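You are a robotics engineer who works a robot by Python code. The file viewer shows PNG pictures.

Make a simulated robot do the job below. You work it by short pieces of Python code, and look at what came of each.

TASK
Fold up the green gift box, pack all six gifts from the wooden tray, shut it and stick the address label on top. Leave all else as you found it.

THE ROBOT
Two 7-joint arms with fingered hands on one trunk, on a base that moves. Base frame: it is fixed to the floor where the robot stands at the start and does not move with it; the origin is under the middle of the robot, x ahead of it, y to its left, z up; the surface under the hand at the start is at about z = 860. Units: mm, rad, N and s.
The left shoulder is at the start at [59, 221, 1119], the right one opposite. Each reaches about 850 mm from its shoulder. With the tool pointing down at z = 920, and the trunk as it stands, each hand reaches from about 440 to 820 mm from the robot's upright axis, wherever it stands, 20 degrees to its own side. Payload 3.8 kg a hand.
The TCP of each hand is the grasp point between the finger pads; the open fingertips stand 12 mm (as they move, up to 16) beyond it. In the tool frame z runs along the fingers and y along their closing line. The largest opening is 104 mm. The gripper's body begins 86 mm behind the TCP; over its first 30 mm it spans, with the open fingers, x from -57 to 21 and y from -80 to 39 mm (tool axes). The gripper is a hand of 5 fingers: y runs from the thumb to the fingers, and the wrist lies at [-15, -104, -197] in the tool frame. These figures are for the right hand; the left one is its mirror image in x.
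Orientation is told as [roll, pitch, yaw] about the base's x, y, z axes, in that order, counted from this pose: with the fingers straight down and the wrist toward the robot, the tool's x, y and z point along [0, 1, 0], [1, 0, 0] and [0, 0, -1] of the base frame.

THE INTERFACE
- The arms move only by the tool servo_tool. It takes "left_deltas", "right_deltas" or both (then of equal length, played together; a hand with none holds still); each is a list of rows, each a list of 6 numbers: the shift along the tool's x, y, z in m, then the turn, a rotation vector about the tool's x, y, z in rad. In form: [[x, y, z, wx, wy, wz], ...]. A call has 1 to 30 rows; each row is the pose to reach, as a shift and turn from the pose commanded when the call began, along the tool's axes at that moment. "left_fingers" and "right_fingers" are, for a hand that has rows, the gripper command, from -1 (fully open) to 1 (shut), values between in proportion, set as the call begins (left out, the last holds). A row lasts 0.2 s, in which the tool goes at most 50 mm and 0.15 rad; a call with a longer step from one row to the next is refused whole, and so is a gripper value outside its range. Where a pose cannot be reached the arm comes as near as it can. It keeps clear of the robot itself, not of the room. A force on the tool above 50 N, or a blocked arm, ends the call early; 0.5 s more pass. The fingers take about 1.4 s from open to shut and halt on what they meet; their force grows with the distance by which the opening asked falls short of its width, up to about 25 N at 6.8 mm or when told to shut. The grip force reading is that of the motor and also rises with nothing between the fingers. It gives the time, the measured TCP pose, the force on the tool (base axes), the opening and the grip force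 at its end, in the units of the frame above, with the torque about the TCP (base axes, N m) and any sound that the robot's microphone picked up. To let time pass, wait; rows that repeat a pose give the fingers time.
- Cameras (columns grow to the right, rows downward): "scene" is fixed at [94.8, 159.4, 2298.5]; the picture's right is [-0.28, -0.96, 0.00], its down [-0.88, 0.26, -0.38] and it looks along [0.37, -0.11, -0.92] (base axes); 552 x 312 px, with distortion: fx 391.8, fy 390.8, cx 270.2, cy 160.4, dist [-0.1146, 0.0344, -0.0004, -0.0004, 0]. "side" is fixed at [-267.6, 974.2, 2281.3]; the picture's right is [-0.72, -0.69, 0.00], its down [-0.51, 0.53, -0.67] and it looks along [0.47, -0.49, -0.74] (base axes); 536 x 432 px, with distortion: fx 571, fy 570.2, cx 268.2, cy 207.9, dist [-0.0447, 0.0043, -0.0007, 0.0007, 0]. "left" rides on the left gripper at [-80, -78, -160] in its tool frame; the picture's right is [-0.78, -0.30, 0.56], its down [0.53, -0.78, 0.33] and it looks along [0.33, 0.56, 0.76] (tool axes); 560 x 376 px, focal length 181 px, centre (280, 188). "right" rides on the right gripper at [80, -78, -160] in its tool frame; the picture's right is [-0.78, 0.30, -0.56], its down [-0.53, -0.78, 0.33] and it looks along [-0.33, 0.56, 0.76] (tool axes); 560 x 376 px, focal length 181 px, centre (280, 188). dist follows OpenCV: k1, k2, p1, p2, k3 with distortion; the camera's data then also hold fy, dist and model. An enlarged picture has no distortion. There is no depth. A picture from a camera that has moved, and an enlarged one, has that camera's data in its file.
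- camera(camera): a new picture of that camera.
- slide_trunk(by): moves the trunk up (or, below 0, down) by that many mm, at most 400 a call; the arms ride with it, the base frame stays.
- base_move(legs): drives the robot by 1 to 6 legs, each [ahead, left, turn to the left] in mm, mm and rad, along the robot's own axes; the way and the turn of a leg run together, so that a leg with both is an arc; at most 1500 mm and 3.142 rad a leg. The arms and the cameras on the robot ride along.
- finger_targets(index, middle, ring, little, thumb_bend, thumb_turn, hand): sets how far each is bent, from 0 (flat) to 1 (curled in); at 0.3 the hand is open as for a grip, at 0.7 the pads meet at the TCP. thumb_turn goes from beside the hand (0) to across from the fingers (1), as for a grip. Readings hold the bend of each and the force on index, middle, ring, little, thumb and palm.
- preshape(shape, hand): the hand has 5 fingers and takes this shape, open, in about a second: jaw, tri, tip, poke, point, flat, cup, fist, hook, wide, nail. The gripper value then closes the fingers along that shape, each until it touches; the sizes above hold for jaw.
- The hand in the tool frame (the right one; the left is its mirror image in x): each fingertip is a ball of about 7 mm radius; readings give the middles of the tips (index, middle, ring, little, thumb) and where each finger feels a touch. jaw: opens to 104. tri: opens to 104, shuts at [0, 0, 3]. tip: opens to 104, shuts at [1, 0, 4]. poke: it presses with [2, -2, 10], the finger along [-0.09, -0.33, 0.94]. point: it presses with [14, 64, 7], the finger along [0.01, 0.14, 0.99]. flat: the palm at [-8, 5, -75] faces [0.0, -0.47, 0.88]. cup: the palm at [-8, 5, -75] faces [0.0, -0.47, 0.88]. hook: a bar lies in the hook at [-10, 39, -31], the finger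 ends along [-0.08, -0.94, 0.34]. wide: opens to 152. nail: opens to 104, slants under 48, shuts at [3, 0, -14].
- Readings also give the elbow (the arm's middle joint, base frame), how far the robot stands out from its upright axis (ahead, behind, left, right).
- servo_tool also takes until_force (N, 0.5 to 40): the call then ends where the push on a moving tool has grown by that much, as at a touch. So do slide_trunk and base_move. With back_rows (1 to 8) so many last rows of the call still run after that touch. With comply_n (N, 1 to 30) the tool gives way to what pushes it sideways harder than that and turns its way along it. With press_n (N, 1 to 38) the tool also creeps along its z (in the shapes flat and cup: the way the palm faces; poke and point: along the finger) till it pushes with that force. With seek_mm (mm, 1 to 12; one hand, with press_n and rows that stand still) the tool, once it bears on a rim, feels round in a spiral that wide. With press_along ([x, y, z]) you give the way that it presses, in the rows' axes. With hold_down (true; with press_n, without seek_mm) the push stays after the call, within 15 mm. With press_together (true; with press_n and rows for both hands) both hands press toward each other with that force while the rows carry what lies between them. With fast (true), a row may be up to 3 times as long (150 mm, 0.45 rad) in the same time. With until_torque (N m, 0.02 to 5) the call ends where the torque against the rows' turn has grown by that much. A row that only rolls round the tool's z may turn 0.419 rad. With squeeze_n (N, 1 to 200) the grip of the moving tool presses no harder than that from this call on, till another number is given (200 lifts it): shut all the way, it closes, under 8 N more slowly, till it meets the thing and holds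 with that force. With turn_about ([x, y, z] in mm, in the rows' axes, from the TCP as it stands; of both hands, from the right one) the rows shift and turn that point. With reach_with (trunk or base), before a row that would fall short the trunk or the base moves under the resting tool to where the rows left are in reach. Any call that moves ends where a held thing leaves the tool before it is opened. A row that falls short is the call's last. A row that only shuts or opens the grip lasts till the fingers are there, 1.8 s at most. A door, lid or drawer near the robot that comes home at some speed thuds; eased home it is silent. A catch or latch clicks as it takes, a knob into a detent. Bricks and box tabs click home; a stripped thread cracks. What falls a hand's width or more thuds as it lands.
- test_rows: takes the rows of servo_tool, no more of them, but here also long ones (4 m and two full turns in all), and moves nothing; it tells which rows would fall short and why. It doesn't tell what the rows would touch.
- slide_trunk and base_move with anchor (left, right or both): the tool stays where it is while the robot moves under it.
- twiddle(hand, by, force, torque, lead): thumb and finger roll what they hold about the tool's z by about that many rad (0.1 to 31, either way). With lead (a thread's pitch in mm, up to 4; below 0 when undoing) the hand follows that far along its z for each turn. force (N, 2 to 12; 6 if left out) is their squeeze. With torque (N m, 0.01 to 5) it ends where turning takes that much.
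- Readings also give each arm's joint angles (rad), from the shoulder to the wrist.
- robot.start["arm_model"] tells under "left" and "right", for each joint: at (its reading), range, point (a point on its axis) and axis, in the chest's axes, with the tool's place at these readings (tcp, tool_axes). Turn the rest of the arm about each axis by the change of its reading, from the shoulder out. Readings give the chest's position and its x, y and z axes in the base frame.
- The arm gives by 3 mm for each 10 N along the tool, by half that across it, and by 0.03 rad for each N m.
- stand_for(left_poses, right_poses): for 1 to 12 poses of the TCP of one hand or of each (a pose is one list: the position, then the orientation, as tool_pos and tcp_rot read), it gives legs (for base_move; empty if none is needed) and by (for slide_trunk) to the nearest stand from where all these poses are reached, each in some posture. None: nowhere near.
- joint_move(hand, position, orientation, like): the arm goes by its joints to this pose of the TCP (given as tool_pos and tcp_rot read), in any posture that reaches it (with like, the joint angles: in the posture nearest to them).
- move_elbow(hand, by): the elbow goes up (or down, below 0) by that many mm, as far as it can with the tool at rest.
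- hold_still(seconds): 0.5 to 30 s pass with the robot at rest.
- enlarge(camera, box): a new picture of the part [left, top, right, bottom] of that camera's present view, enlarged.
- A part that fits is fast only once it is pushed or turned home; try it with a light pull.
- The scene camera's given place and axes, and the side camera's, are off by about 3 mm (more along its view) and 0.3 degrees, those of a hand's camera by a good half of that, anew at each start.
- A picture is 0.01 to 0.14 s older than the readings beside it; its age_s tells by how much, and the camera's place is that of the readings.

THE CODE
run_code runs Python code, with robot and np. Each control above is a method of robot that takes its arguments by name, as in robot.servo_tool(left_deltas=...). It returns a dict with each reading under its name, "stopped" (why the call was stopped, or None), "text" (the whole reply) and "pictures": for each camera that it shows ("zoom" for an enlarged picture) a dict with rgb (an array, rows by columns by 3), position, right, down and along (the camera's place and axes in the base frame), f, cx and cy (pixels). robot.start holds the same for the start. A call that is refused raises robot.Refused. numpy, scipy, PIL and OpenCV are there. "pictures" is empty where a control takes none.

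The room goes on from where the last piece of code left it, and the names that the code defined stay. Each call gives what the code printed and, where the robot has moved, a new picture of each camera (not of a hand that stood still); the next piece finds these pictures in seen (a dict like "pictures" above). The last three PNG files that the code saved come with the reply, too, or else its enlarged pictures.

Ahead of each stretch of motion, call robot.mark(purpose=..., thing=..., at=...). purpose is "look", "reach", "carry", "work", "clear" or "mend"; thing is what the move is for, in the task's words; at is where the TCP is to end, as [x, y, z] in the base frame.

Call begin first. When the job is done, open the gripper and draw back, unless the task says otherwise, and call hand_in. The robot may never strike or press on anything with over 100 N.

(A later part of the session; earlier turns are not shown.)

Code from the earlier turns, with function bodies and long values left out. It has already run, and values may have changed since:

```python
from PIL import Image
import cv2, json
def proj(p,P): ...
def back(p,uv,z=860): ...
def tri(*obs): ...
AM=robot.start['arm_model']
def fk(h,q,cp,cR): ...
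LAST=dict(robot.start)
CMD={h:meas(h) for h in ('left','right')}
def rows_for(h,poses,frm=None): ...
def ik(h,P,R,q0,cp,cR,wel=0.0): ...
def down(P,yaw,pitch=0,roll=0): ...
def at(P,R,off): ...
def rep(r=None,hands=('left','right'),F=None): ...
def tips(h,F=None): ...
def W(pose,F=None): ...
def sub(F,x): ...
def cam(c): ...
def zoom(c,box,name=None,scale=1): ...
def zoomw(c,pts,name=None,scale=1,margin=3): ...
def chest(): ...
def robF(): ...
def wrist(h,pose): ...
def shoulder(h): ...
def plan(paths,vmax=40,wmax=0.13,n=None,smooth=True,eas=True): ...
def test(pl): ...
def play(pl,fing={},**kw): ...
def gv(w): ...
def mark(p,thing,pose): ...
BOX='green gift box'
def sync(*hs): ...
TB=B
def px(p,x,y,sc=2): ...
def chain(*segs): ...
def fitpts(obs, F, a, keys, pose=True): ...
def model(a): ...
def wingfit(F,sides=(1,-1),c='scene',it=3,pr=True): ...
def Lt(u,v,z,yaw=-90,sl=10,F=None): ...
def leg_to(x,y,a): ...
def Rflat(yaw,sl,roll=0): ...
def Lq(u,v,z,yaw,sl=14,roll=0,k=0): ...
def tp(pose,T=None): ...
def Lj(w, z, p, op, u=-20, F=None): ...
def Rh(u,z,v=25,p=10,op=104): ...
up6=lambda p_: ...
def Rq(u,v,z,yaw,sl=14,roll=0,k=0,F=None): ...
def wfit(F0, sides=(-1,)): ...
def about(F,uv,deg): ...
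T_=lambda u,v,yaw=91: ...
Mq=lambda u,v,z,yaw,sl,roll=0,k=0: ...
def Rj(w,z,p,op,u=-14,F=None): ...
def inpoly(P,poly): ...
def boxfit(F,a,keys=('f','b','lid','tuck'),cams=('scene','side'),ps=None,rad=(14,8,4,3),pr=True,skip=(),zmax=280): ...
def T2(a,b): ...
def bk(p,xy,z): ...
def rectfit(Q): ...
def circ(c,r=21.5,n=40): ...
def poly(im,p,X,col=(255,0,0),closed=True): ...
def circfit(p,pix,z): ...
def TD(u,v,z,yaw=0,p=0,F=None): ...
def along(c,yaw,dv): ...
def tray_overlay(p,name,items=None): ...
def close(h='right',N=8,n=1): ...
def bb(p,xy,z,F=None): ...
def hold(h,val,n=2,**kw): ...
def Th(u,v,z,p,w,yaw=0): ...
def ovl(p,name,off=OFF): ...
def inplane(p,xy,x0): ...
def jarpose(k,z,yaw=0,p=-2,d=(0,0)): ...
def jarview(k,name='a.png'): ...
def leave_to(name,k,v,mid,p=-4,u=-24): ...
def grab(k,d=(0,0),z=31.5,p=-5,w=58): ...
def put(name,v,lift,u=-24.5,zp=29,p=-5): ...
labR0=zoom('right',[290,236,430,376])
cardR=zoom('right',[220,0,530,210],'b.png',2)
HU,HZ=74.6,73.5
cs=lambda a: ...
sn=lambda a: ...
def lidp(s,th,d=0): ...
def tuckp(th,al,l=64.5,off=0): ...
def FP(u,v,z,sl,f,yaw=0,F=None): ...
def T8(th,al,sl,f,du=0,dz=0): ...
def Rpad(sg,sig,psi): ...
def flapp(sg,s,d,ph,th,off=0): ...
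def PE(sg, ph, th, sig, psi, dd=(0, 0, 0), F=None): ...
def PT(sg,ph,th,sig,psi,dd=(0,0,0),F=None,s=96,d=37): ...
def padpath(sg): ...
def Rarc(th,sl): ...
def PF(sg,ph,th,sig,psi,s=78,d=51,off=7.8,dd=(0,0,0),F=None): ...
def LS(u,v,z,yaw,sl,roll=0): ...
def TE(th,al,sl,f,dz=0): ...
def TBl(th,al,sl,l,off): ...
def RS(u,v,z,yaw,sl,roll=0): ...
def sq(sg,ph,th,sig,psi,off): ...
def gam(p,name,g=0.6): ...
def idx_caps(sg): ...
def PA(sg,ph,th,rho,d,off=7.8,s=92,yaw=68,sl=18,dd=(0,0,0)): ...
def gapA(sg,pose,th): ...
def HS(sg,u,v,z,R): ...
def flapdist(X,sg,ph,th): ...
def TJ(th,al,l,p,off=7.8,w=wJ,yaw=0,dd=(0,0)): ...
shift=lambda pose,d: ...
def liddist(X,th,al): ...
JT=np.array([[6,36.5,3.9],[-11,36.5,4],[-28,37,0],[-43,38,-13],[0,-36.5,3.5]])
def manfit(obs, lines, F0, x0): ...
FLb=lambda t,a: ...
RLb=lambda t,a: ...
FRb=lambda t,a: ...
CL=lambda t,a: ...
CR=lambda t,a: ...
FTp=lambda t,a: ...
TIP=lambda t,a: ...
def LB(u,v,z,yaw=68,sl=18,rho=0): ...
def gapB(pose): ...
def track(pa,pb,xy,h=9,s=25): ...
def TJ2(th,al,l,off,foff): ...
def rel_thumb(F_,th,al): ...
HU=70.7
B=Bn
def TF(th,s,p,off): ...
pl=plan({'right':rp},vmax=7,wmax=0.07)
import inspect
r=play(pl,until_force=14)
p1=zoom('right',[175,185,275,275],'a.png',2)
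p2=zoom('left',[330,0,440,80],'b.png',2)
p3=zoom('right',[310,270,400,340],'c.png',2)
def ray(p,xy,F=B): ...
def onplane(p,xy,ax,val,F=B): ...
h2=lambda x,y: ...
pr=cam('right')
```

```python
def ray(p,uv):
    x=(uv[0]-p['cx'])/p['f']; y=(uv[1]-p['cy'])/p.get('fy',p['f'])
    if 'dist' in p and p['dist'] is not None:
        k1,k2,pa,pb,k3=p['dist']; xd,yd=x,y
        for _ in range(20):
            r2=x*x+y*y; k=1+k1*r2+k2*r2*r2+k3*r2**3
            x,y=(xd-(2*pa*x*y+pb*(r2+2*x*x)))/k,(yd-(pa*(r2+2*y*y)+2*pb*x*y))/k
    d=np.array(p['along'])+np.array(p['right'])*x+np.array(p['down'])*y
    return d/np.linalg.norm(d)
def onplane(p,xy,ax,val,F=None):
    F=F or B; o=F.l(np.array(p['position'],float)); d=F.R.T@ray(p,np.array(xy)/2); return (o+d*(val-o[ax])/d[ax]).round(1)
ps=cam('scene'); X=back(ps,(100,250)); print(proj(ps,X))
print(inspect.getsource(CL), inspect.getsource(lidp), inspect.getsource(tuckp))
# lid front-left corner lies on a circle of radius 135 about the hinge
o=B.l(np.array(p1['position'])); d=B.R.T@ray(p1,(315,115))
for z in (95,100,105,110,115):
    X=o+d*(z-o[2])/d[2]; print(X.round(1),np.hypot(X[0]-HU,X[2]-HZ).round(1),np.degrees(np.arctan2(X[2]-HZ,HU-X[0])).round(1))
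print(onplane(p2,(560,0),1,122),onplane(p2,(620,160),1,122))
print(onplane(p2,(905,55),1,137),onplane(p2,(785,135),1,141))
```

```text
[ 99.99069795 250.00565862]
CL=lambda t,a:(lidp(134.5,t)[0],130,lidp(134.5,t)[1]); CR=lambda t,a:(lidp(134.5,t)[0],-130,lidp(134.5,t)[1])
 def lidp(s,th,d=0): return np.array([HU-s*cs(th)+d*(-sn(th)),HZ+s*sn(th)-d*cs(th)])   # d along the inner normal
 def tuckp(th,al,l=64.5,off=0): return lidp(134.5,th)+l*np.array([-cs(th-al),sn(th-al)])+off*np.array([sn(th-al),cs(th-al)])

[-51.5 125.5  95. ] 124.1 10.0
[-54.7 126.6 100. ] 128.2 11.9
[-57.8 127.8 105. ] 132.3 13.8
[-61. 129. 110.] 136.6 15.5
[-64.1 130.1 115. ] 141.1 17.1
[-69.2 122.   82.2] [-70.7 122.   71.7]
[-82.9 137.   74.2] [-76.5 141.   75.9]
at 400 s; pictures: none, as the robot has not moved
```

```python
def TFv(th,s,p,off,v):
    q=lidp(s,th,-off); return W(at((q[0],v,q[1]),down((0,0,0),0,p)[1],JT[1]),B)
sync('right')
h0=TFv(15.5,100,8,16,55); h1=TFv(15.3,119,6,14,5); 
arc=[TFv(t,119,p,8,0) for t,p in ((14.5,5),(10,4),(5,3),(0,2),(-3.5,2))]
plA=plan({'right':[h0,h1,TFv(15.3,119,5,11,0)]},vmax=30)
print(len(plA['right']),test(plA))
for P,R in plA['right']: print(B.l(P+R@np.array([0,-36,3])).round(0),B.l(P+R@JT[1]).round(0))
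mark('reach',BOX,plA['right'][-1]); r=play(plA,until_force=None) if False else play(plA); rep(r,('right',))
plB=plan({'right':arc},vmax=6,eas=False); print(len(plB['right']),test(plB))
mark('work',BOX,plB['right'][-1]); r=play(plB,until_force=22); rep(r); print(tips('right').round(1))
gam(cam('right'),'r0.png',0.8)
gam(cam('left'),'l0.png',0.8)
zoomw('side',B.w(np.array([[-110,-170,0],[-110,170,0],[110,170,150],[110,-170,150]])),'s0.png')
```

```text
3 True
[-95.  62. 107.] [-23.  51. 116.]
[-107.   37.  110.] [-34.  26. 118.]
[-113.   11.  110.] [-41.   0. 116.]
t=400.8 stopped=None | right joints allow a turn about the tool's z of: [1.92, -3.84]
  right box [-79.1  10.7 116.7] err [-1.2 -0.3  0.4] 0.3 F [ 0.1 -1.1 -0.2] w 57.0 ff [0.0, 0.0, 0.1, 0.1, 0.1, 0.0] q [ 1.73  0.34 -1.42  1.95  0.87 -1.65  1.46]
7 True
t=402.9 stopped=None | right joints allow a turn about the tool's z of: [1.92, -3.84]
  left box [ 58.4 212.3  -4.9] err [1.3 1.1 0.1] 0.3 F [-0.1  0.6 -0.2] w 0.0 ff [0.1, 0.0, 0.0, 0.0, 0.0, 0.0] q [ 0.92  0.77 -0.46  1.3   1.57 -1.33 -0.99]
  right box [-83.1  10.5  80.2] err [ 2.1 -0.5  3.3] 0.9 F [-1.3  0.1  4.7] w 57.1 ff [0.8, 4.6, 0.0, 0.0, 0.0, 0.0] q [ 1.66  0.34 -1.46  1.96  0.84 -1.62  1.47]
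[[ -47.8   17.1   78.4]
 [ -46.4   -0.8   77.3]
 [ -46.5  -16.1   81.5]
 [ -45.3  -32.2   93.8]
 [-119.9   10.9   75.5]]
at 403 s; pictures: scene, right, side, r0.png, l0.png, s0.png
```

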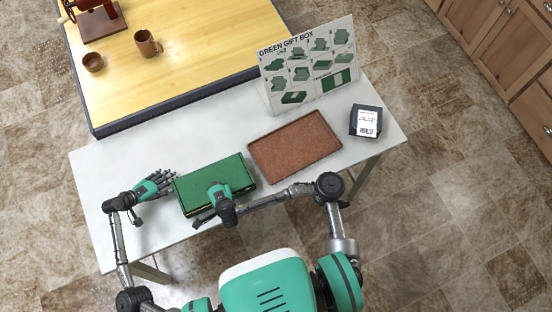

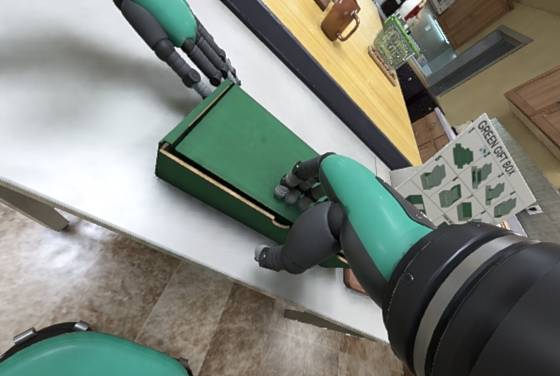

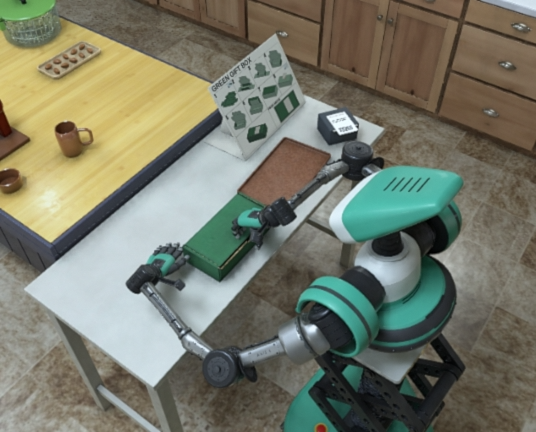

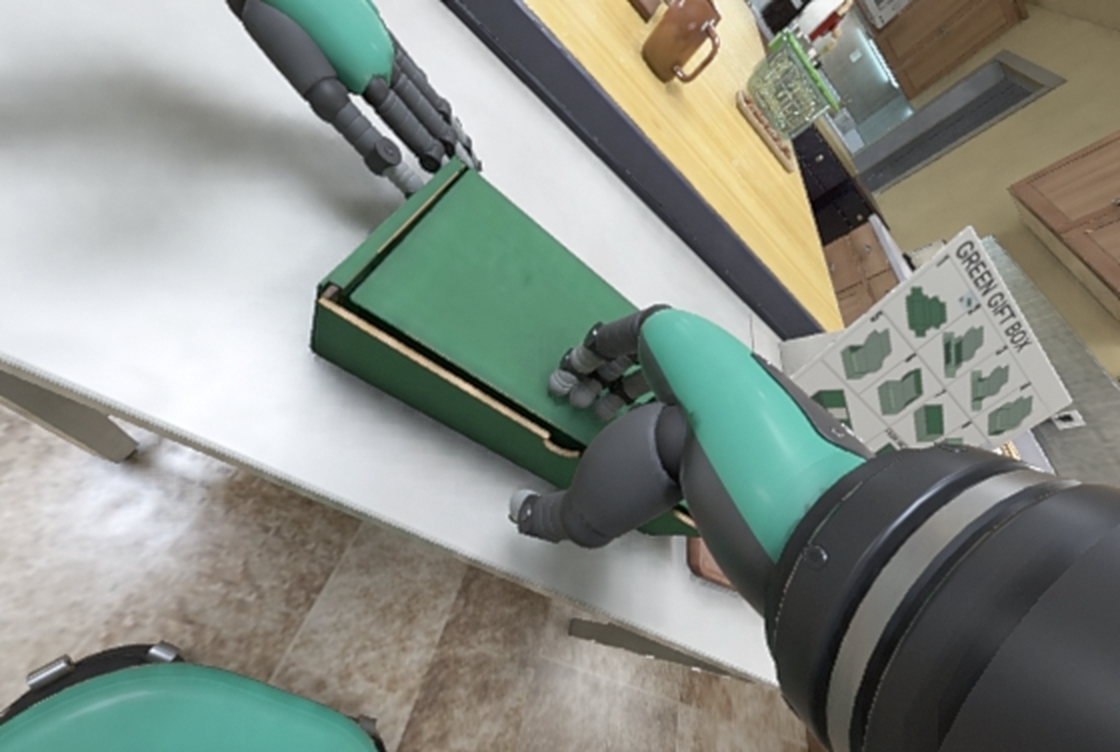

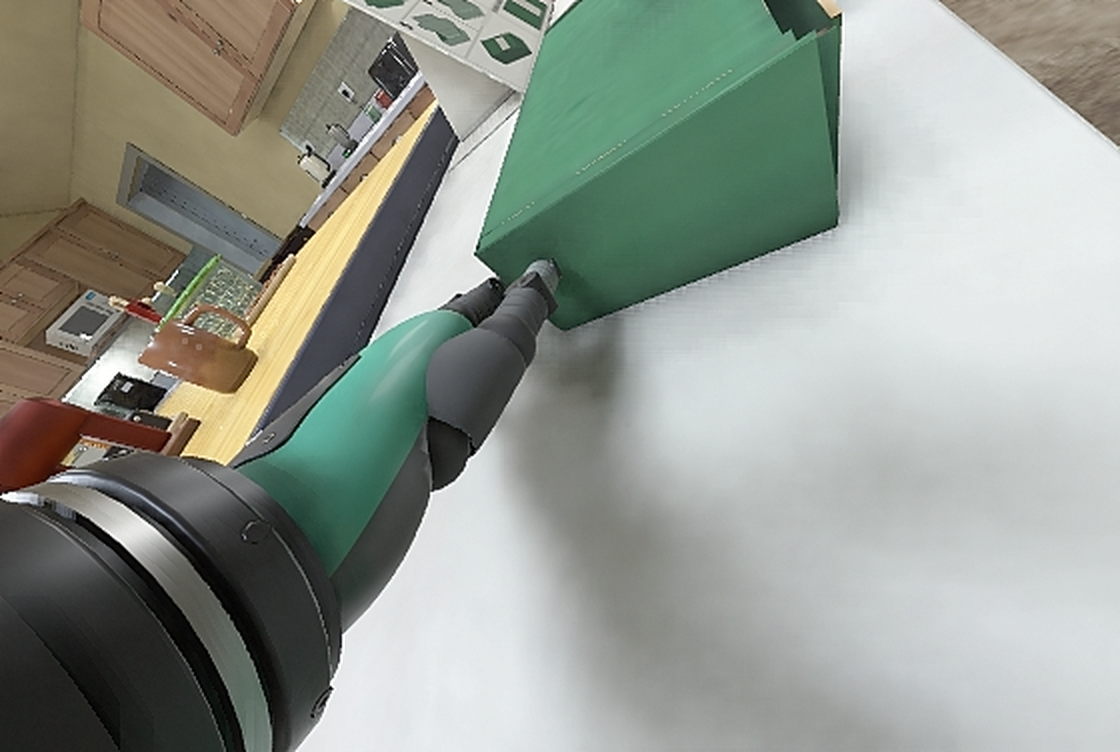

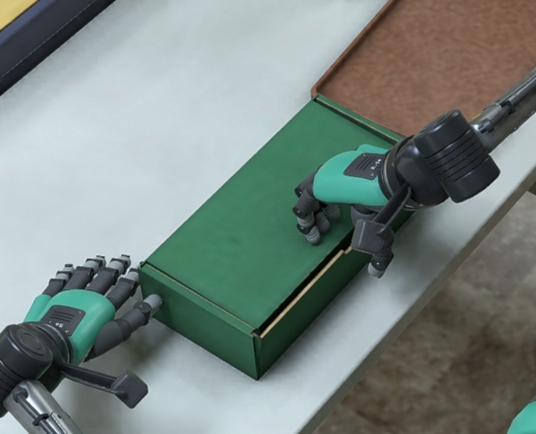

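```python
lw=TB.w(np.array([[-40,-670,0],[-40,-890,0],[150,-890,90],[150,-670,90],[-40,-670,90],[-40,-890,90]]))
zs=zoomw('scene',lw,'a.png',2)
zd=zoomw('side',lw,'b.png',2)
im=Image.fromarray(labR0['rgb']); im.resize((im.width*2,im.height*2),Image.LANCZOS).save('c.png')
print(labR0['position'], TB.l(labR0['position']), labR0['f'])
```

```text
[ 620.7 -163.7 1092.6] [ -11.74801184 -509.64024838  232.6       ] 486.3
at 403 s; pictures: a.png, b.png, c.png
```

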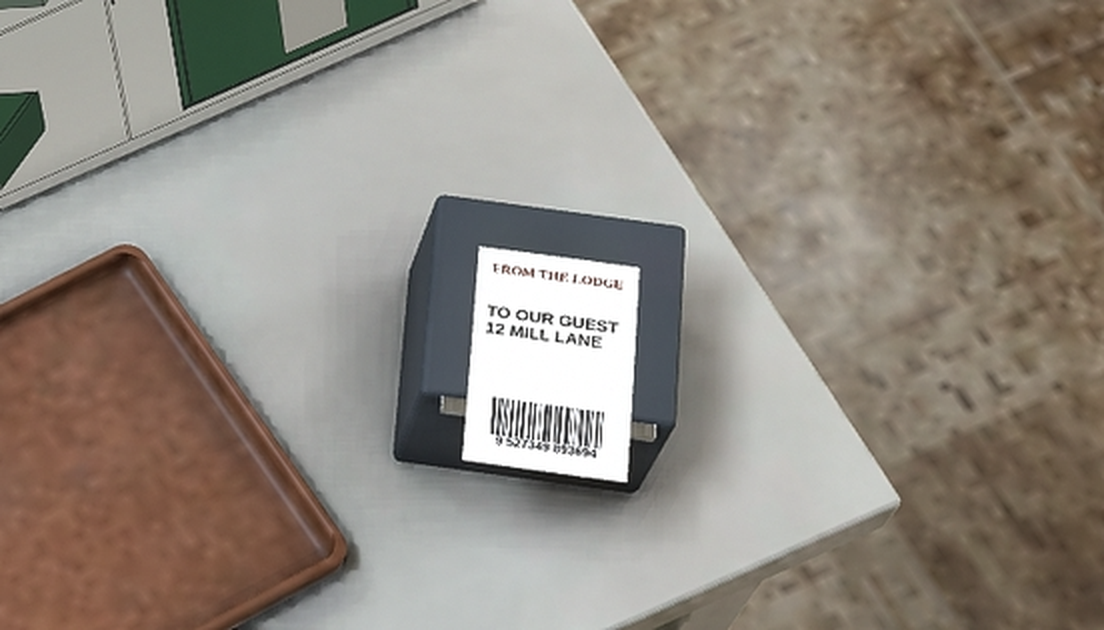

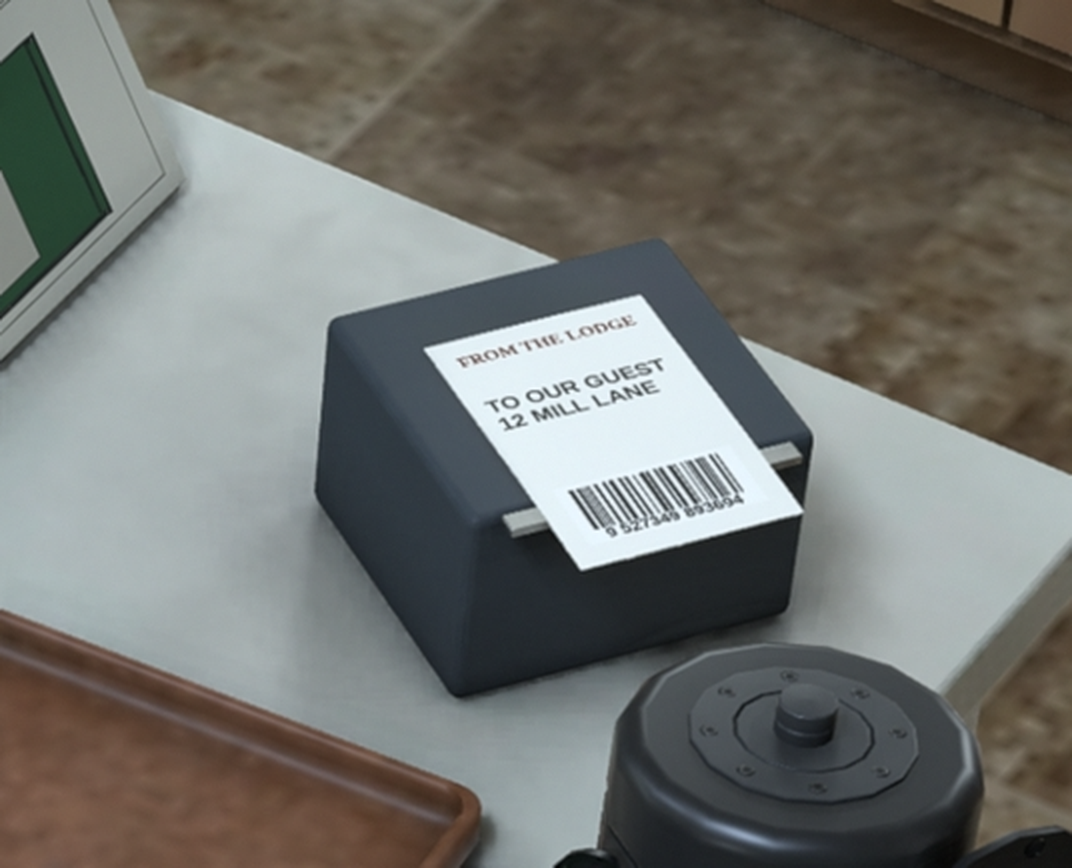

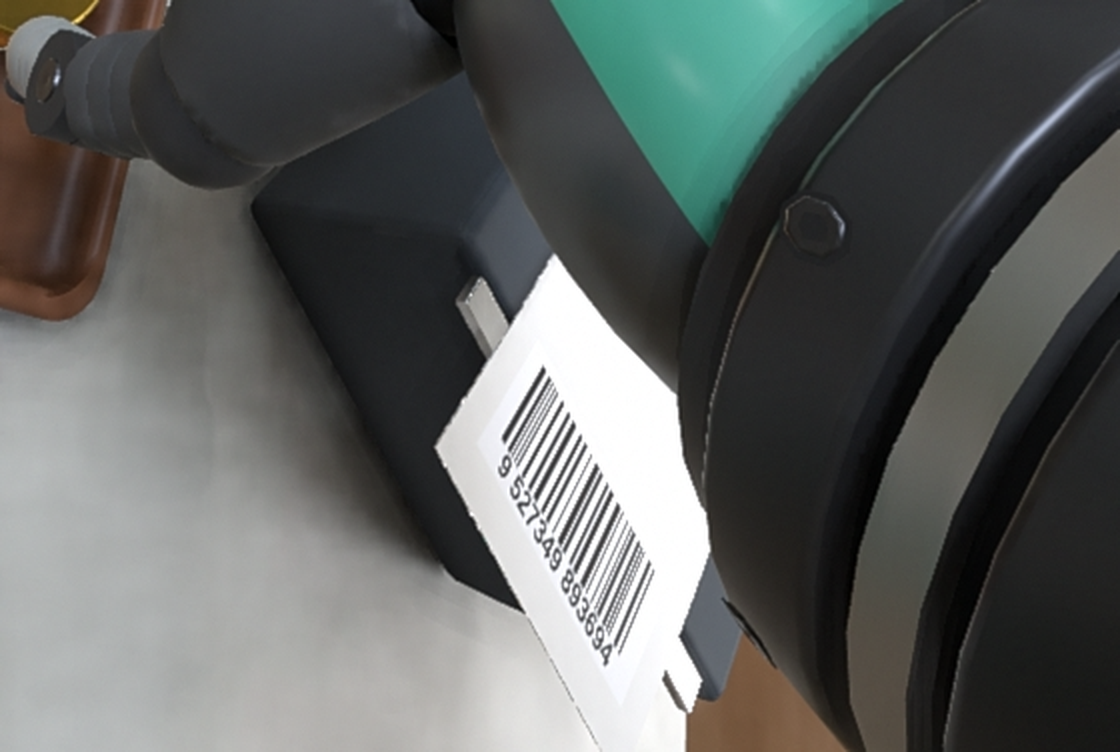

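```python
prs={'NL':((462,461),(582,570),(435,447)),'NR':((628,483),(803,512),None),'FL':((479,246),(424,348),None),'FR':((640,267),(642,294),None),
 'barL':((440,413),(511,536),(456,303)),'barR':((656,441),(803,462),(690,712)),'dispNLb':((395,460),(457,696),(252,207)),'dispNRb':((636,492),(787,612),(452,578))}
LP={}
for k,(a_,b_,c_) in prs.items():
    X,res=tri(px(zs,*a_),px(zd,*b_)); s=f'{k} {TB.l(X).round(1)} {res}'; LP[k]=TB.l(X)
    if c_:
        X,res=tri(px(zs,*a_),px(zd,*b_),px(labR0,*c_)); s+=f'  3cam {TB.l(X).round(1)} {res}'
    print(s)
for k,xy in (('NL',(435,447)),('barL',(456,303)),('barR',(690,712))): print(k,bk(labR0,xy,73).round(1))
print(bk(labR0,(252,207),0).round(1),bk(labR0,(452,578),0).round(1))
print(np.linalg.norm(LP['NL']-LP['NR']),np.linalg.norm(LP['NL']-LP['FL']),np.linalg.norm(LP['NR']-LP['FR']))
cw=TB.w(np.array([[225,-560,0],[225,-740,0],[290,-740,120],[290,-560,120]]))
zoomw('scene',cw,'a.png',2); zoomw('side',cw,'b.png',2)
im=Image.fromarray(cardR['rgb']); im.resize((im.width*2,im.height*2),Image.LANCZOS).save('c.png')
```

```text
NL [  -8.8 -700.8   73.3] [0.6 0.6]  3cam [  -4.8 -705.5   65.7] [2.  2.3 1.9]
NR [ -49.4 -766.4   71.8] [1.1 1.1]
FL [  88.8 -764.6   72.6] [0.3 0.3]
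FR [  47.4 -829.7   72. ] [0.3 0.3]
barL [  18.7 -704.9   70.4] [0.8 0.8]  3cam [  22.9 -709.3   62.9] [2.2 2.4 2.3]
barR [ -35.  -791.1   68.5] [0.7 0.7]  3cam [ -32.8 -793.8   65.7] [2.1 0.3 2.1]
dispNLb [  30.4 -702.     1.1] [0.5 0.5]  3cam [  35.4 -706.    -7.9] [2.1 3.6 4.1]
dispNRb [ -31.7 -803.1   -2.8] [0.6 0.6]  3cam [ -29.1 -807.    -9. ] [1.4 1.9 1.3]
NL [  -3.6 -695.5   73. ]
barL [  22.6 -695.8   73. ]
barR [ -30.2 -783.3   73. ]
[  36.2 -695.8    0. ] [ -27.7 -794.3    0. ]
77.1129627128745 116.56116793658863 115.6339185735348
at 403 s; pictures: a.png, b.png, c.png
```

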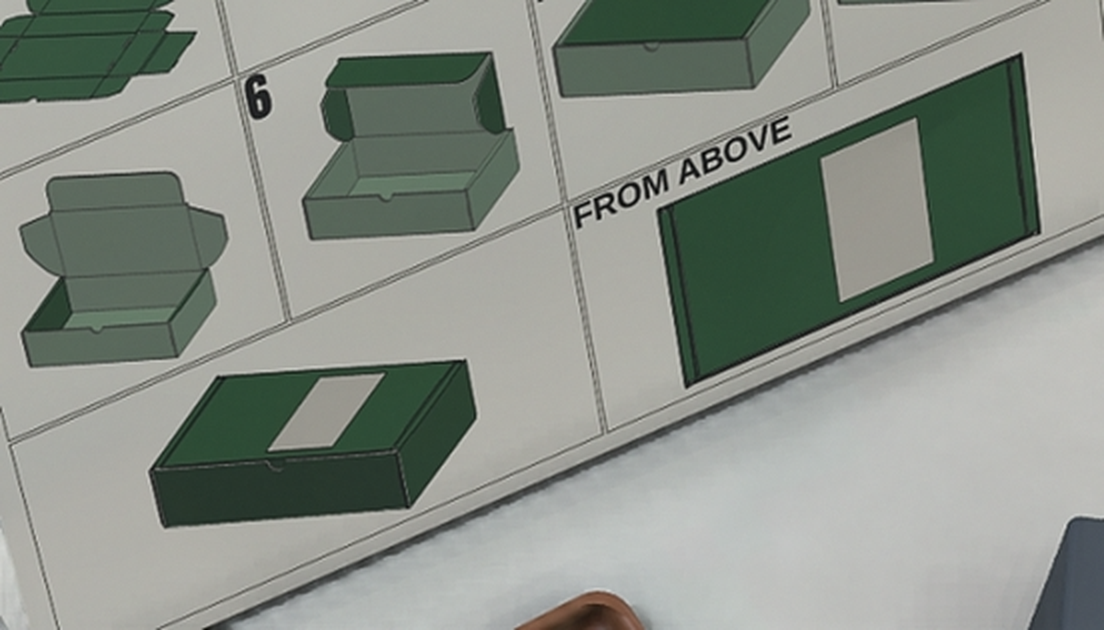

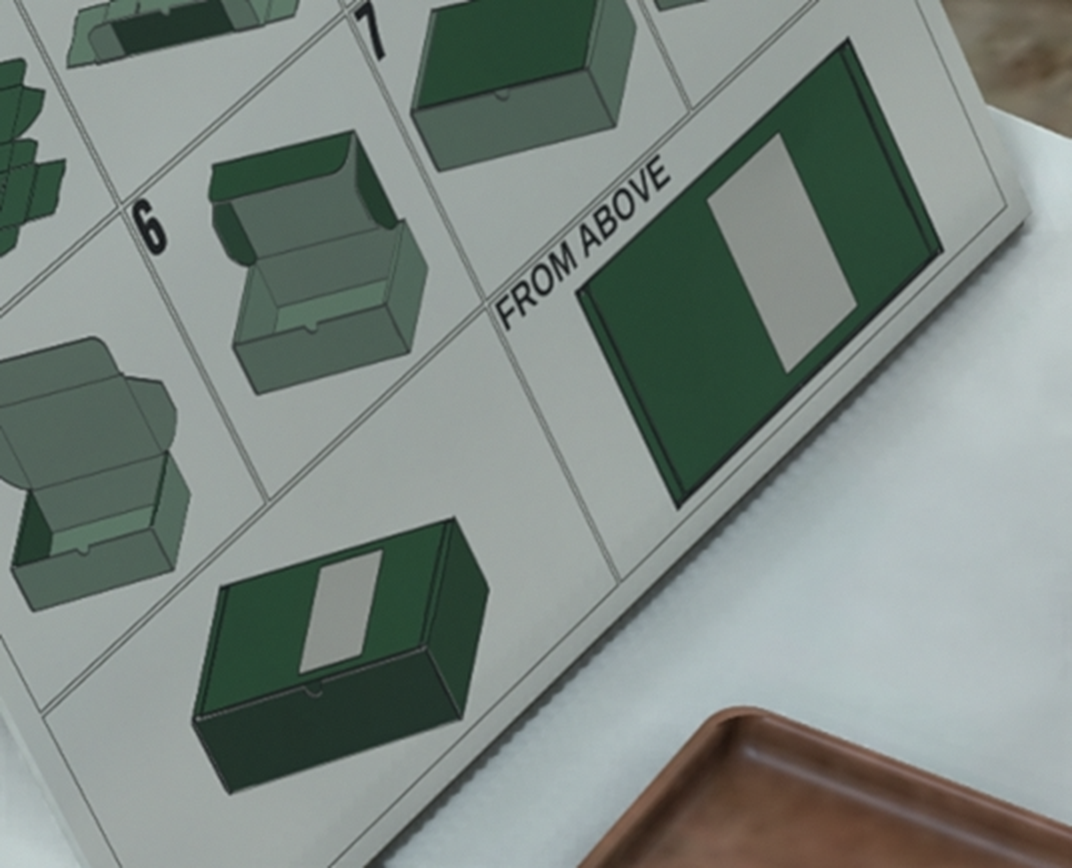

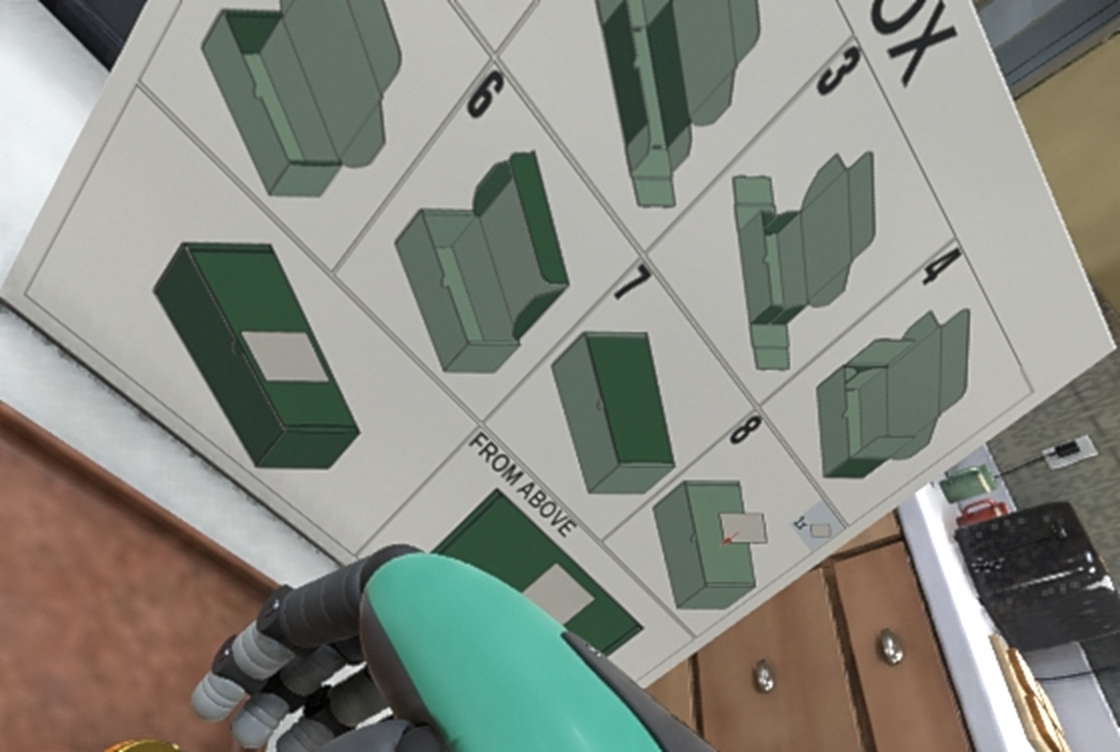

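```python
for src,lab in (([(657,209),(1022,53),(1040,232),(686,388)],[(821,157),(917,118),(933,261),(840,302)]),([(577,291),(849,38),(943,252),(679,509)],[(707,200),(779,133),(857,304),(788,374)])):
    Hm=cv2.getPerspectiveTransform(np.float32(src),np.float32([(72,142),(72,-142),(-72,-142),(-72,142)]))
    q=cv2.perspectiveTransform(np.float32([lab]),Hm)[0]; print(q.round(1).tolist(),q.mean(0).round(1))
AMr=robot.start['arm_model']['right']; print([ (j.get('range')) for j in (AMr['joints'] if isinstance(AMr,dict) and 'joints' in AMr else [])], AMr if not isinstance(AMr,dict) else AMr.keys())
```

```text
[[58.599998474121094, 18.0], [57.0, -57.0], [-57.79999923706055, -56.29999923706055], [-57.900001525878906, 18.299999237060547]] [ -0.  -19.3]
[[58.20000076293945, 18.899999618530273], [58.099998474121094, -56.79999923706055], [-57.0, -57.900001525878906], [-58.5, 17.600000381469727]] [  0.2 -19.6]
[] dict_keys(['at', 'range', 'point', 'axis', 'slides', 'tcp', 'tool_axes'])
at 403 s; pictures: none, as the robot has not moved
```

```python
print(np.round(AM['right']['range'],2).tolist())
nearC=(LP['NL']+LP['NR'])/2; yL=-32.8
DF=sub(TB,(nearC[0]+4,nearC[1]+7,np.radians(yL)))   # label frame: origin near-edge middle, u along the label
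print(TB.l(DF.o), np.degrees(DF.a-TB.a))
def PD(u,v,z,pitch=70,yaw=0,F=None): return W(down((u,v,z),yaw,pitch),F or DF)
cp,cR=chest()
q=np.array(LAST['right_joint angles'])
for nm,pose in (('pre',PD(-45,0,85)),('grasp',PD(11,0,74)),('lift',PD(-30,0,130)),('box',PD(-47,-19,112,70,0,B)),('box65',PD(-47,-19,120,62,0,B))):
    q,e=ik('right',*pose,q,cp,cR); P_,R_,pts_=fk('right',q,cp,cR)
    print(nm,q.round(2),round(e,3),'elbow',TB.l(pts_[3]).round(),'wrist',TB.l(wrist('right',pose)).round(),'cam',TB.l(pose[0]+pose[1]@np.array([80,-78,-160])).round())
sync('right')
P0_,R0c=CMD['right']
way=[W(down((-92,0,118),0,8),B), W(down((-100,-170,150),-10,32),B), PD(-110,70,125,60,8), PD(-45,0,84)]
pl=plan({'right':way},vmax=45,wmax=0.14); print(len(pl['right']),test(pl))
for P,R in pl['right']:
    print(TB.l(P).round(),'wr',TB.l(wrist('right',(P,R))).round(),'cam',TB.l(P+R@np.array([80,-78,-160])).round(),'thumb',TB.l(P+R@np.array([0,-30,3])).round())
rr=robot.test_rows(right_deltas=rows_for('right',[pl['right'][i] for i in range(1,len(pl['right']),2)]+[PD(11,0,74),PD(-30,0,130),PD(-80,-250,150,70,-15,B),PD(-47,-19,150,70,0,B),PD(-47,-19,112,70,0,B)])); print(rr['text'])
```

```text
[[-1.15, 2.97], [-0.4, 2.57], [-2.57, 2.57], [0.03, 2.51], [-2.86, 2.86], [-2.01, 2.01], [-3.0, 3.0]]
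[ -25.06742275 -726.62368909    0.        ] -32.8
pre [ 1.25  1.7  -1.77  2.01 -0.94 -1.26  2.42] 0.001 elbow [-510. -650.  257.] wrist [-257. -595.   55.] cam [-168. -539.   66.]
grasp [ 1.28  1.56 -1.75  1.79 -0.92 -1.18  2.48] 0.0 elbow [-473. -651.  239.] wrist [-209. -626.   44.] cam [-121. -569.   55.]
lift [ 1.31  1.76 -1.69  2.05 -0.87 -1.14  2.35] 0.0 elbow [-525. -648.  266.] wrist [-244. -603.  100.] cam [-156. -547.  111.]
box [ 1.24  0.46 -1.7   2.07 -0.86 -1.6   1.64] 0.0 elbow [-247. -479.  123.] wrist [-228. -153.   82.] cam [-185.  -57.   93.]
box65 [ 1.26  0.47 -1.61  2.14 -0.66 -1.6   1.55] 0.0 elbow [-245. -481.  130.] wrist [-230. -153.  121.] cam [-186.  -57.  126.]
TEST right hand would fall short: row 6, 7, 8, 9, 10, 11, 12, 13, 14, 15, 16 (row 6: joint 4 at its end (1 is at the shoulder); short by 34.0 mm and 0.07 rad; another posture of the arm reaches the last pose; with reach_with the robot looks for a place from which the rows are in reach)
right fingertips at the last pose, as now bent (base frame): [[610.0, -363.0, 972.0], [603.0, -378.0, 973.0], [593.0, -391.0, 975.0], [577.0, -401.0, 981.0], [584.0, -358.0, 905.0]]
16 False
[ -49. -111.  103.] wr [-171. -127.  289.] cam [-143.  -32.  255.] thumb [ -79. -111.   97.]
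[ -54. -137.  129.] wr [-199. -150.  298.] cam [-164.  -56.  268.] thumb [ -83. -137.  119.]
[ -56. -180.  140.] wr [-219. -185.  292.] cam [-177.  -92.  265.] thumb [ -83. -178.  127.]
[ -57. -223.  146.] wr [-234. -219.  282.] cam [-185. -129.  259.] thumb [ -83. -220.  131.]
[ -58. -267.  150.] wr [-246. -254.  269.] cam [-192. -166.  250.] thumb [ -82. -263.  132.]
[ -60. -311.  150.] wr [-257. -289.  253.] cam [-198. -204.  238.] thumb [ -83. -306.  130.]
[ -64. -355.  149.] wr [-266. -325.  237.] cam [-203. -241.  225.] thumb [ -85. -350.  128.]
[ -67. -398.  147.] wr [-274. -360.  222.] cam [-207. -279.  212.] thumb [ -87. -393.  124.]
[ -71. -442.  144.] wr [-280. -396.  206.] cam [-211. -318.  199.] thumb [ -89. -437.  120.]
[ -74. -486.  140.] wr [-285. -432.  189.] cam [-213. -356.  185.] thumb [ -91. -480.  116.]
[ -77. -529.  136.] wr [-289. -467.  171.] cam [-213. -393.  170.] thumb [ -92. -524.  110.]
[ -79. -573.  130.] wr [-289. -501.  152.] cam [-211. -431.  153.] thumb [ -92. -567.  104.]
[ -79. -616.  123.] wr [-287. -534.  129.] cam [-206. -468.  134.] thumb [ -90. -611.   96.]
[ -74. -657.  108.] wr [-276. -564.   97.] cam [-192. -501.  105.] thumb [ -83. -652.   80.]
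[ -67. -687.   92.] wr [-264. -585.   68.] cam [-177. -526.   79.] thumb [ -74. -683.   63.]
[ -63. -702.   84.] wr [-257. -595.   54.] cam [-168. -539.   65.] thumb [ -69. -698.   55.]
right hand would fall short: row 3, 4, 5, 6, 7, 8, 9, 10, 11, 12 (row 3: joint 4 at its end (1 is at the shoulder); short by 34.0 mm and 0.07 rad; another posture of the arm reaches the last pose; with reach_with the robot looks for a place from which the rows are in reach)
right fingertips at the last pose, as now bent (base frame): [[588.0, 216.0, 999.0], [590.0, 199.0, 1000.0], [589.0, 182.0, 1001.0], [581.0, 165.0, 1007.0], [562.0, 206.0, 932.0]]
at 403 s; pictures: scene, side
```

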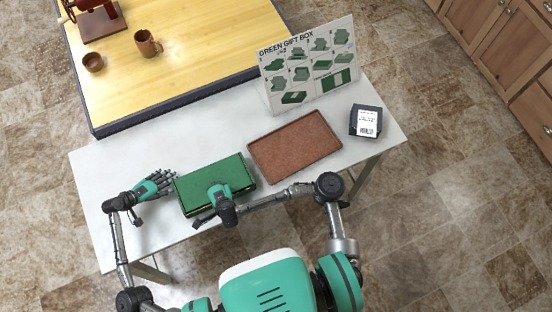

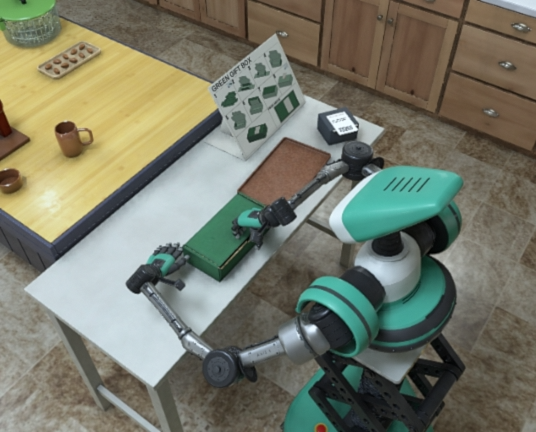

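```python
sh=shoulder('right'); print(TB.l(sh).round())
way=[W(down((-80,-8,120),0,6),B), TD(0,-300,150,-5,28), TD(5,-480,150,-15,50), PD(-75,55,118,66,5), PD(-45,0,84)]
pl=plan({'right':way},vmax=45,wmax=0.14); print(len(pl['right']),test(pl))
for P,R in pl['right']:
    print(TB.l(P).round(),'wr',TB.l(wrist('right',(P,R))).round(),round(np.linalg.norm(wrist('right',(P,R))-sh)),'cam',TB.l(P+R@np.array([80,-78,-160])).round(),'thumb',TB.l(P+R@np.array([0,-30,3])).round())
back_=[PD(11,0,74),PD(-5,0,125),TD(20,-560,170,-20,70),TD(30,-350,170,-5,70),PD(-35,-40,150,70,0,B),PD(-47,-19,112,70,0,B)]
rr=robot.test_rows(right_deltas=rows_for('right',[pl['right'][i] for i in range(0,len(pl['right']))]+back_)); print(rr['text'])
```

```text
[-479. -358.  258.]
16 True
[ -42. -114.  103.] wr [-160. -131.  292.] 393 cam [-133.  -36.  257.] thumb [ -72. -115.   98.]
[ -35. -147.  130.] wr [-169. -161.  308.] 370 cam [-138.  -66.  275.] thumb [ -64. -147.  122.]
[ -24. -188.  140.] wr [-174. -199.  305.] 347 cam [-137. -105.  275.] thumb [ -52. -188.  130.]
[ -13. -231.  146.] wr [-177. -238.  297.] 327 cam [-136. -145.  270.] thumb [ -40. -230.  133.]
[  -3. -274.  149.] wr [-181. -277.  284.] 310 cam [-135. -185.  262.] thumb [ -29. -273.  134.]
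[   2. -319.  150.] wr [-188. -315.  267.] 294 cam [-138. -224.  249.] thumb [ -22. -316.  132.]
[   6. -363.  150.] wr [-194. -351.  248.] 285 cam [-139. -262.  234.] thumb [ -17. -360.  130.]
[   8. -407.  150.] wr [-199. -384.  229.] 282 cam [-139. -299.  218.] thumb [ -12. -404.  128.]
[   8. -452.  150.] wr [-205. -417.  209.] 284 cam [-140. -335.  202.] thumb [ -10. -448.  126.]
[   2. -496.  150.] wr [-213. -450.  190.] 289 cam [-143. -371.  187.] thumb [ -14. -492.  124.]
[ -14. -537.  145.] wr [-229. -479.  168.] 292 cam [-155. -404.  169.] thumb [ -28. -532.  118.]
[ -35. -576.  137.] wr [-246. -505.  144.] 298 cam [-168. -434.  148.] thumb [ -46. -571.  109.]
[ -52. -615.  126.] wr [-259. -532.  118.] 313 cam [-178. -466.  125.] thumb [ -62. -611.   97.]
[ -60. -656.  111.] wr [-262. -562.   92.] 341 cam [-177. -500.  101.] thumb [ -68. -652.   83.]
[ -63. -687.   94.] wr [-259. -584.   67.] 369 cam [-172. -526.   78.] thumb [ -70. -683.   65.]
[ -63. -702.   84.] wr [-257. -595.   54.] 384 cam [-168. -539.   65.] thumb [ -69. -698.   55.]
every row is in reach
right fingertips at the last pose, as now bent (base frame): [[588.0, 216.0, 999.0], [590.0, 199.0, 1000.0], [589.0, 182.0, 1001.0], [581.0, 165.0, 1007.0], [562.0, 206.0, 932.0]]
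at 403 s; pictures: scene, side
```

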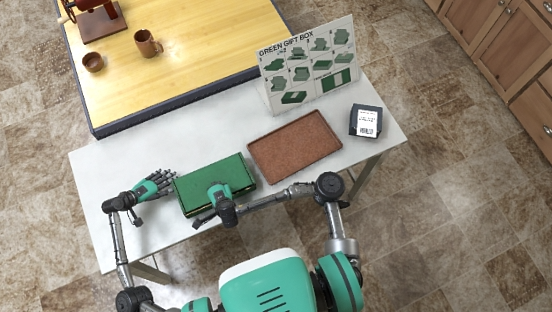

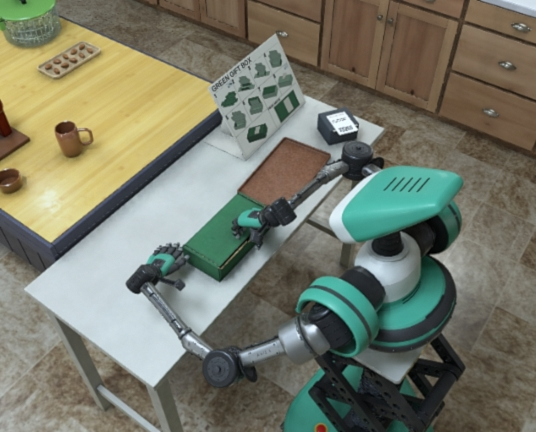

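```python
LAB='address label'
mark('reach',LAB,pl['right'][-1])
r=play(pl,{'right':gv(32)}); rep(r,F=DF); print(tips('right',DF).round(1))
pR=gam(cam('right'),'r0.png',0.8)
zs1=zoomw('side',B.w(np.array([[-110,-170,0],[-110,170,0],[110,170,100],[110,-170,100]])),'s0.png',2)
pL=gam(cam('left'),'l0.png',0.8)
```

```text
t=406.6 stopped=None | right joints allow a turn about the tool's z of: [1.047, -2.793]
  left box [-343.5  757.6   -5.1] err [ 0.9  1.6 -0.1] 0.3 F [ 0.6 -0.8 -0.3] w 0.0 ff [0.0, 0.0, 0.0, 0.1, 0.0, 0.0] q [ 0.92  0.78 -0.46  1.3   1.57 -1.33 -0.99]
  right box [-48.4  -2.4  81.7] err [-3.4 -2.4 -2.3] 0.6 F [-0.5 -1.   0.2] w 34.0 ff [0.1, 0.0, 0.0, 0.0, 0.1, 0.0] q [ 1.27  1.72 -1.8   2.02 -0.95 -1.25  2.43]
[[-36.7   3.3 101.9]
 [-36.  -13.2 101.6]
 [-39.7 -29.4 104.5]
 [-50.4 -45.6 109.3]
 [-53.4  -2.5  58.7]]
at 407 s; pictures: scene, right, side, r0.png, s0.png, l0.png
```

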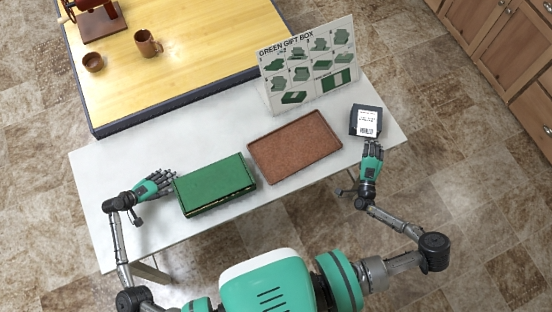

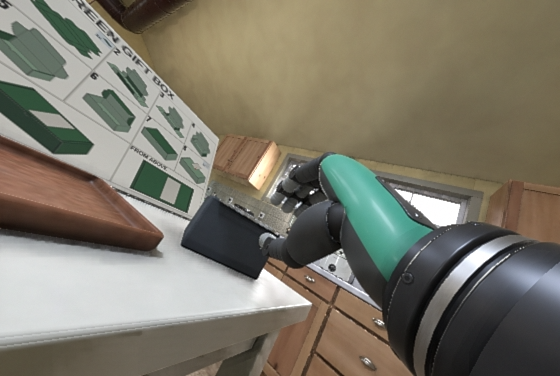

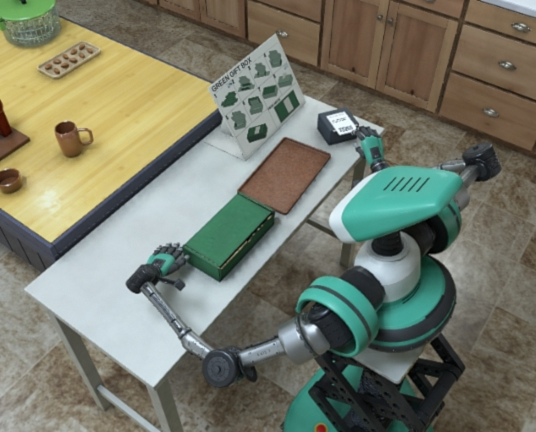

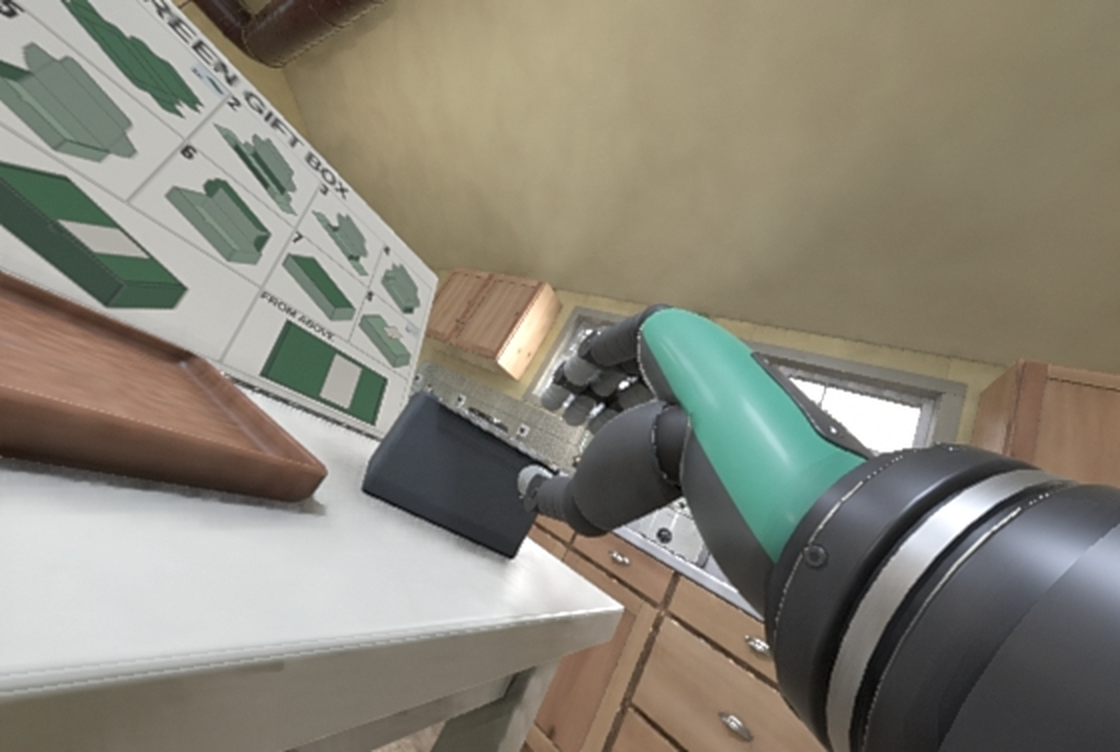

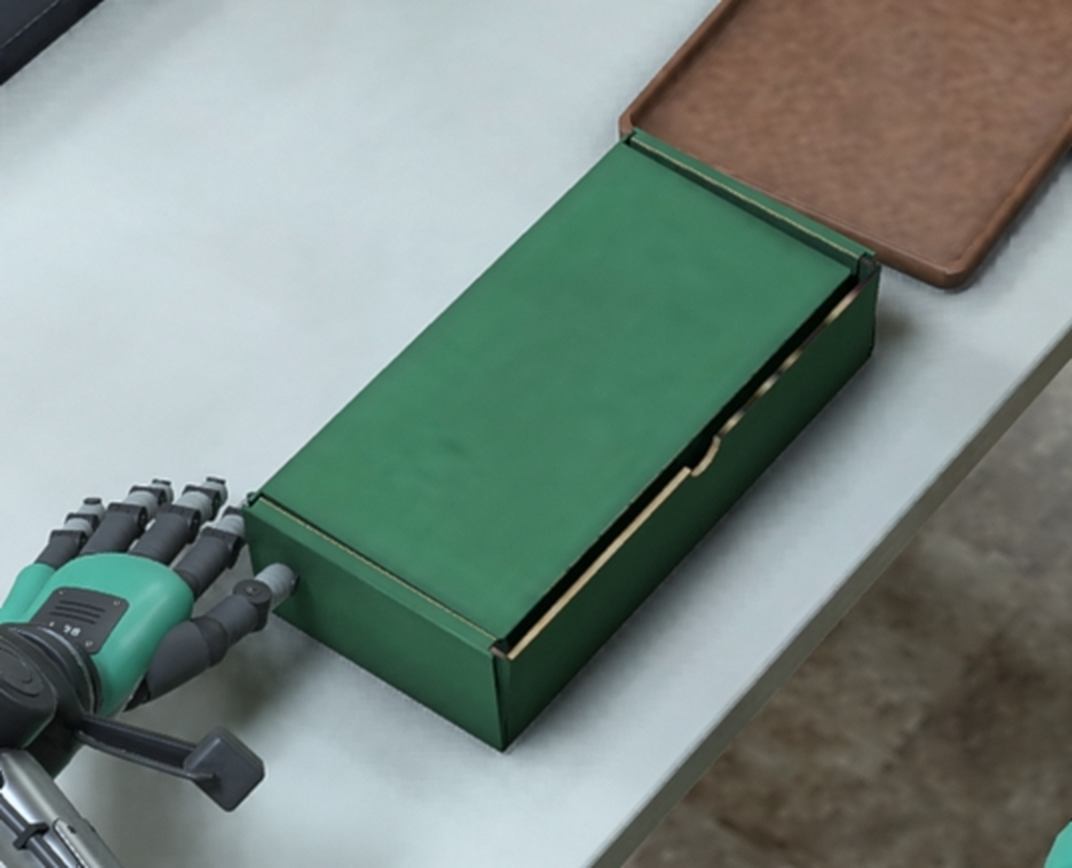

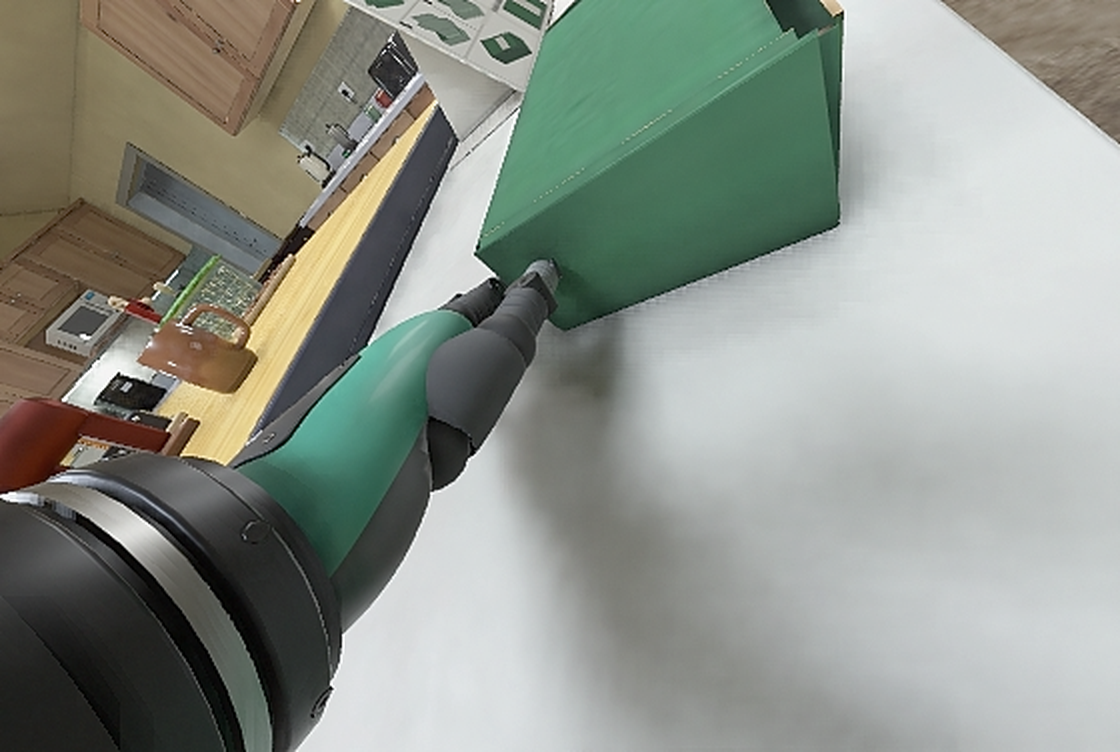

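```python
def g2(n,g=0.6):
    im=np.array(Image.open(n)); Image.fromarray((255*(im/255.)**g).astype(np.uint8)).save(n)
zr=zoom('right',[195,180,305,254],'a.png',2); g2('a.png')
lw=DF.w(np.array([[-80,-70,70],[-80,70,70],[130,70,70],[130,-70,70]]))
zs2=zoomw('scene',lw,'b.png',2); zd2=zoomw('side',lw,'c.png',2)
lab=DF.w(np.array([[0,38,72.5],[0,-38,72.5],[116,38,72.5],[116,-38,72.5],[25,51,70],[25,-51,70]]))
print((proj(zr,lab)*2).round(0))
tw=DF.w(tips('right',DF))
for p in (zr,zs2,zd2): print((proj(p,tw)*2).round(0).tolist())
print(DF.l(zr['position']))
```

```text
[[362. 292.]
 [855. 577.]
 [252. 250.]
 [605. 452.]
 [232. 246.]
 [846. 597.]]
[[829.0, 239.0], [937.0, 314.0], [1069.0, 364.0], [1240.0, 405.0], [731.0, 654.0]]
[[564.0, 424.0], [611.0, 429.0], [659.0, 441.0], [707.0, 469.0], [551.0, 519.0]]
[[661.0, 487.0], [727.0, 469.0], [802.0, 451.0], [893.0, 447.0], [697.0, 676.0]]
[-226.07386631   77.80755811   66.2       ]
at 407 s; pictures: a.png, b.png, c.png
```

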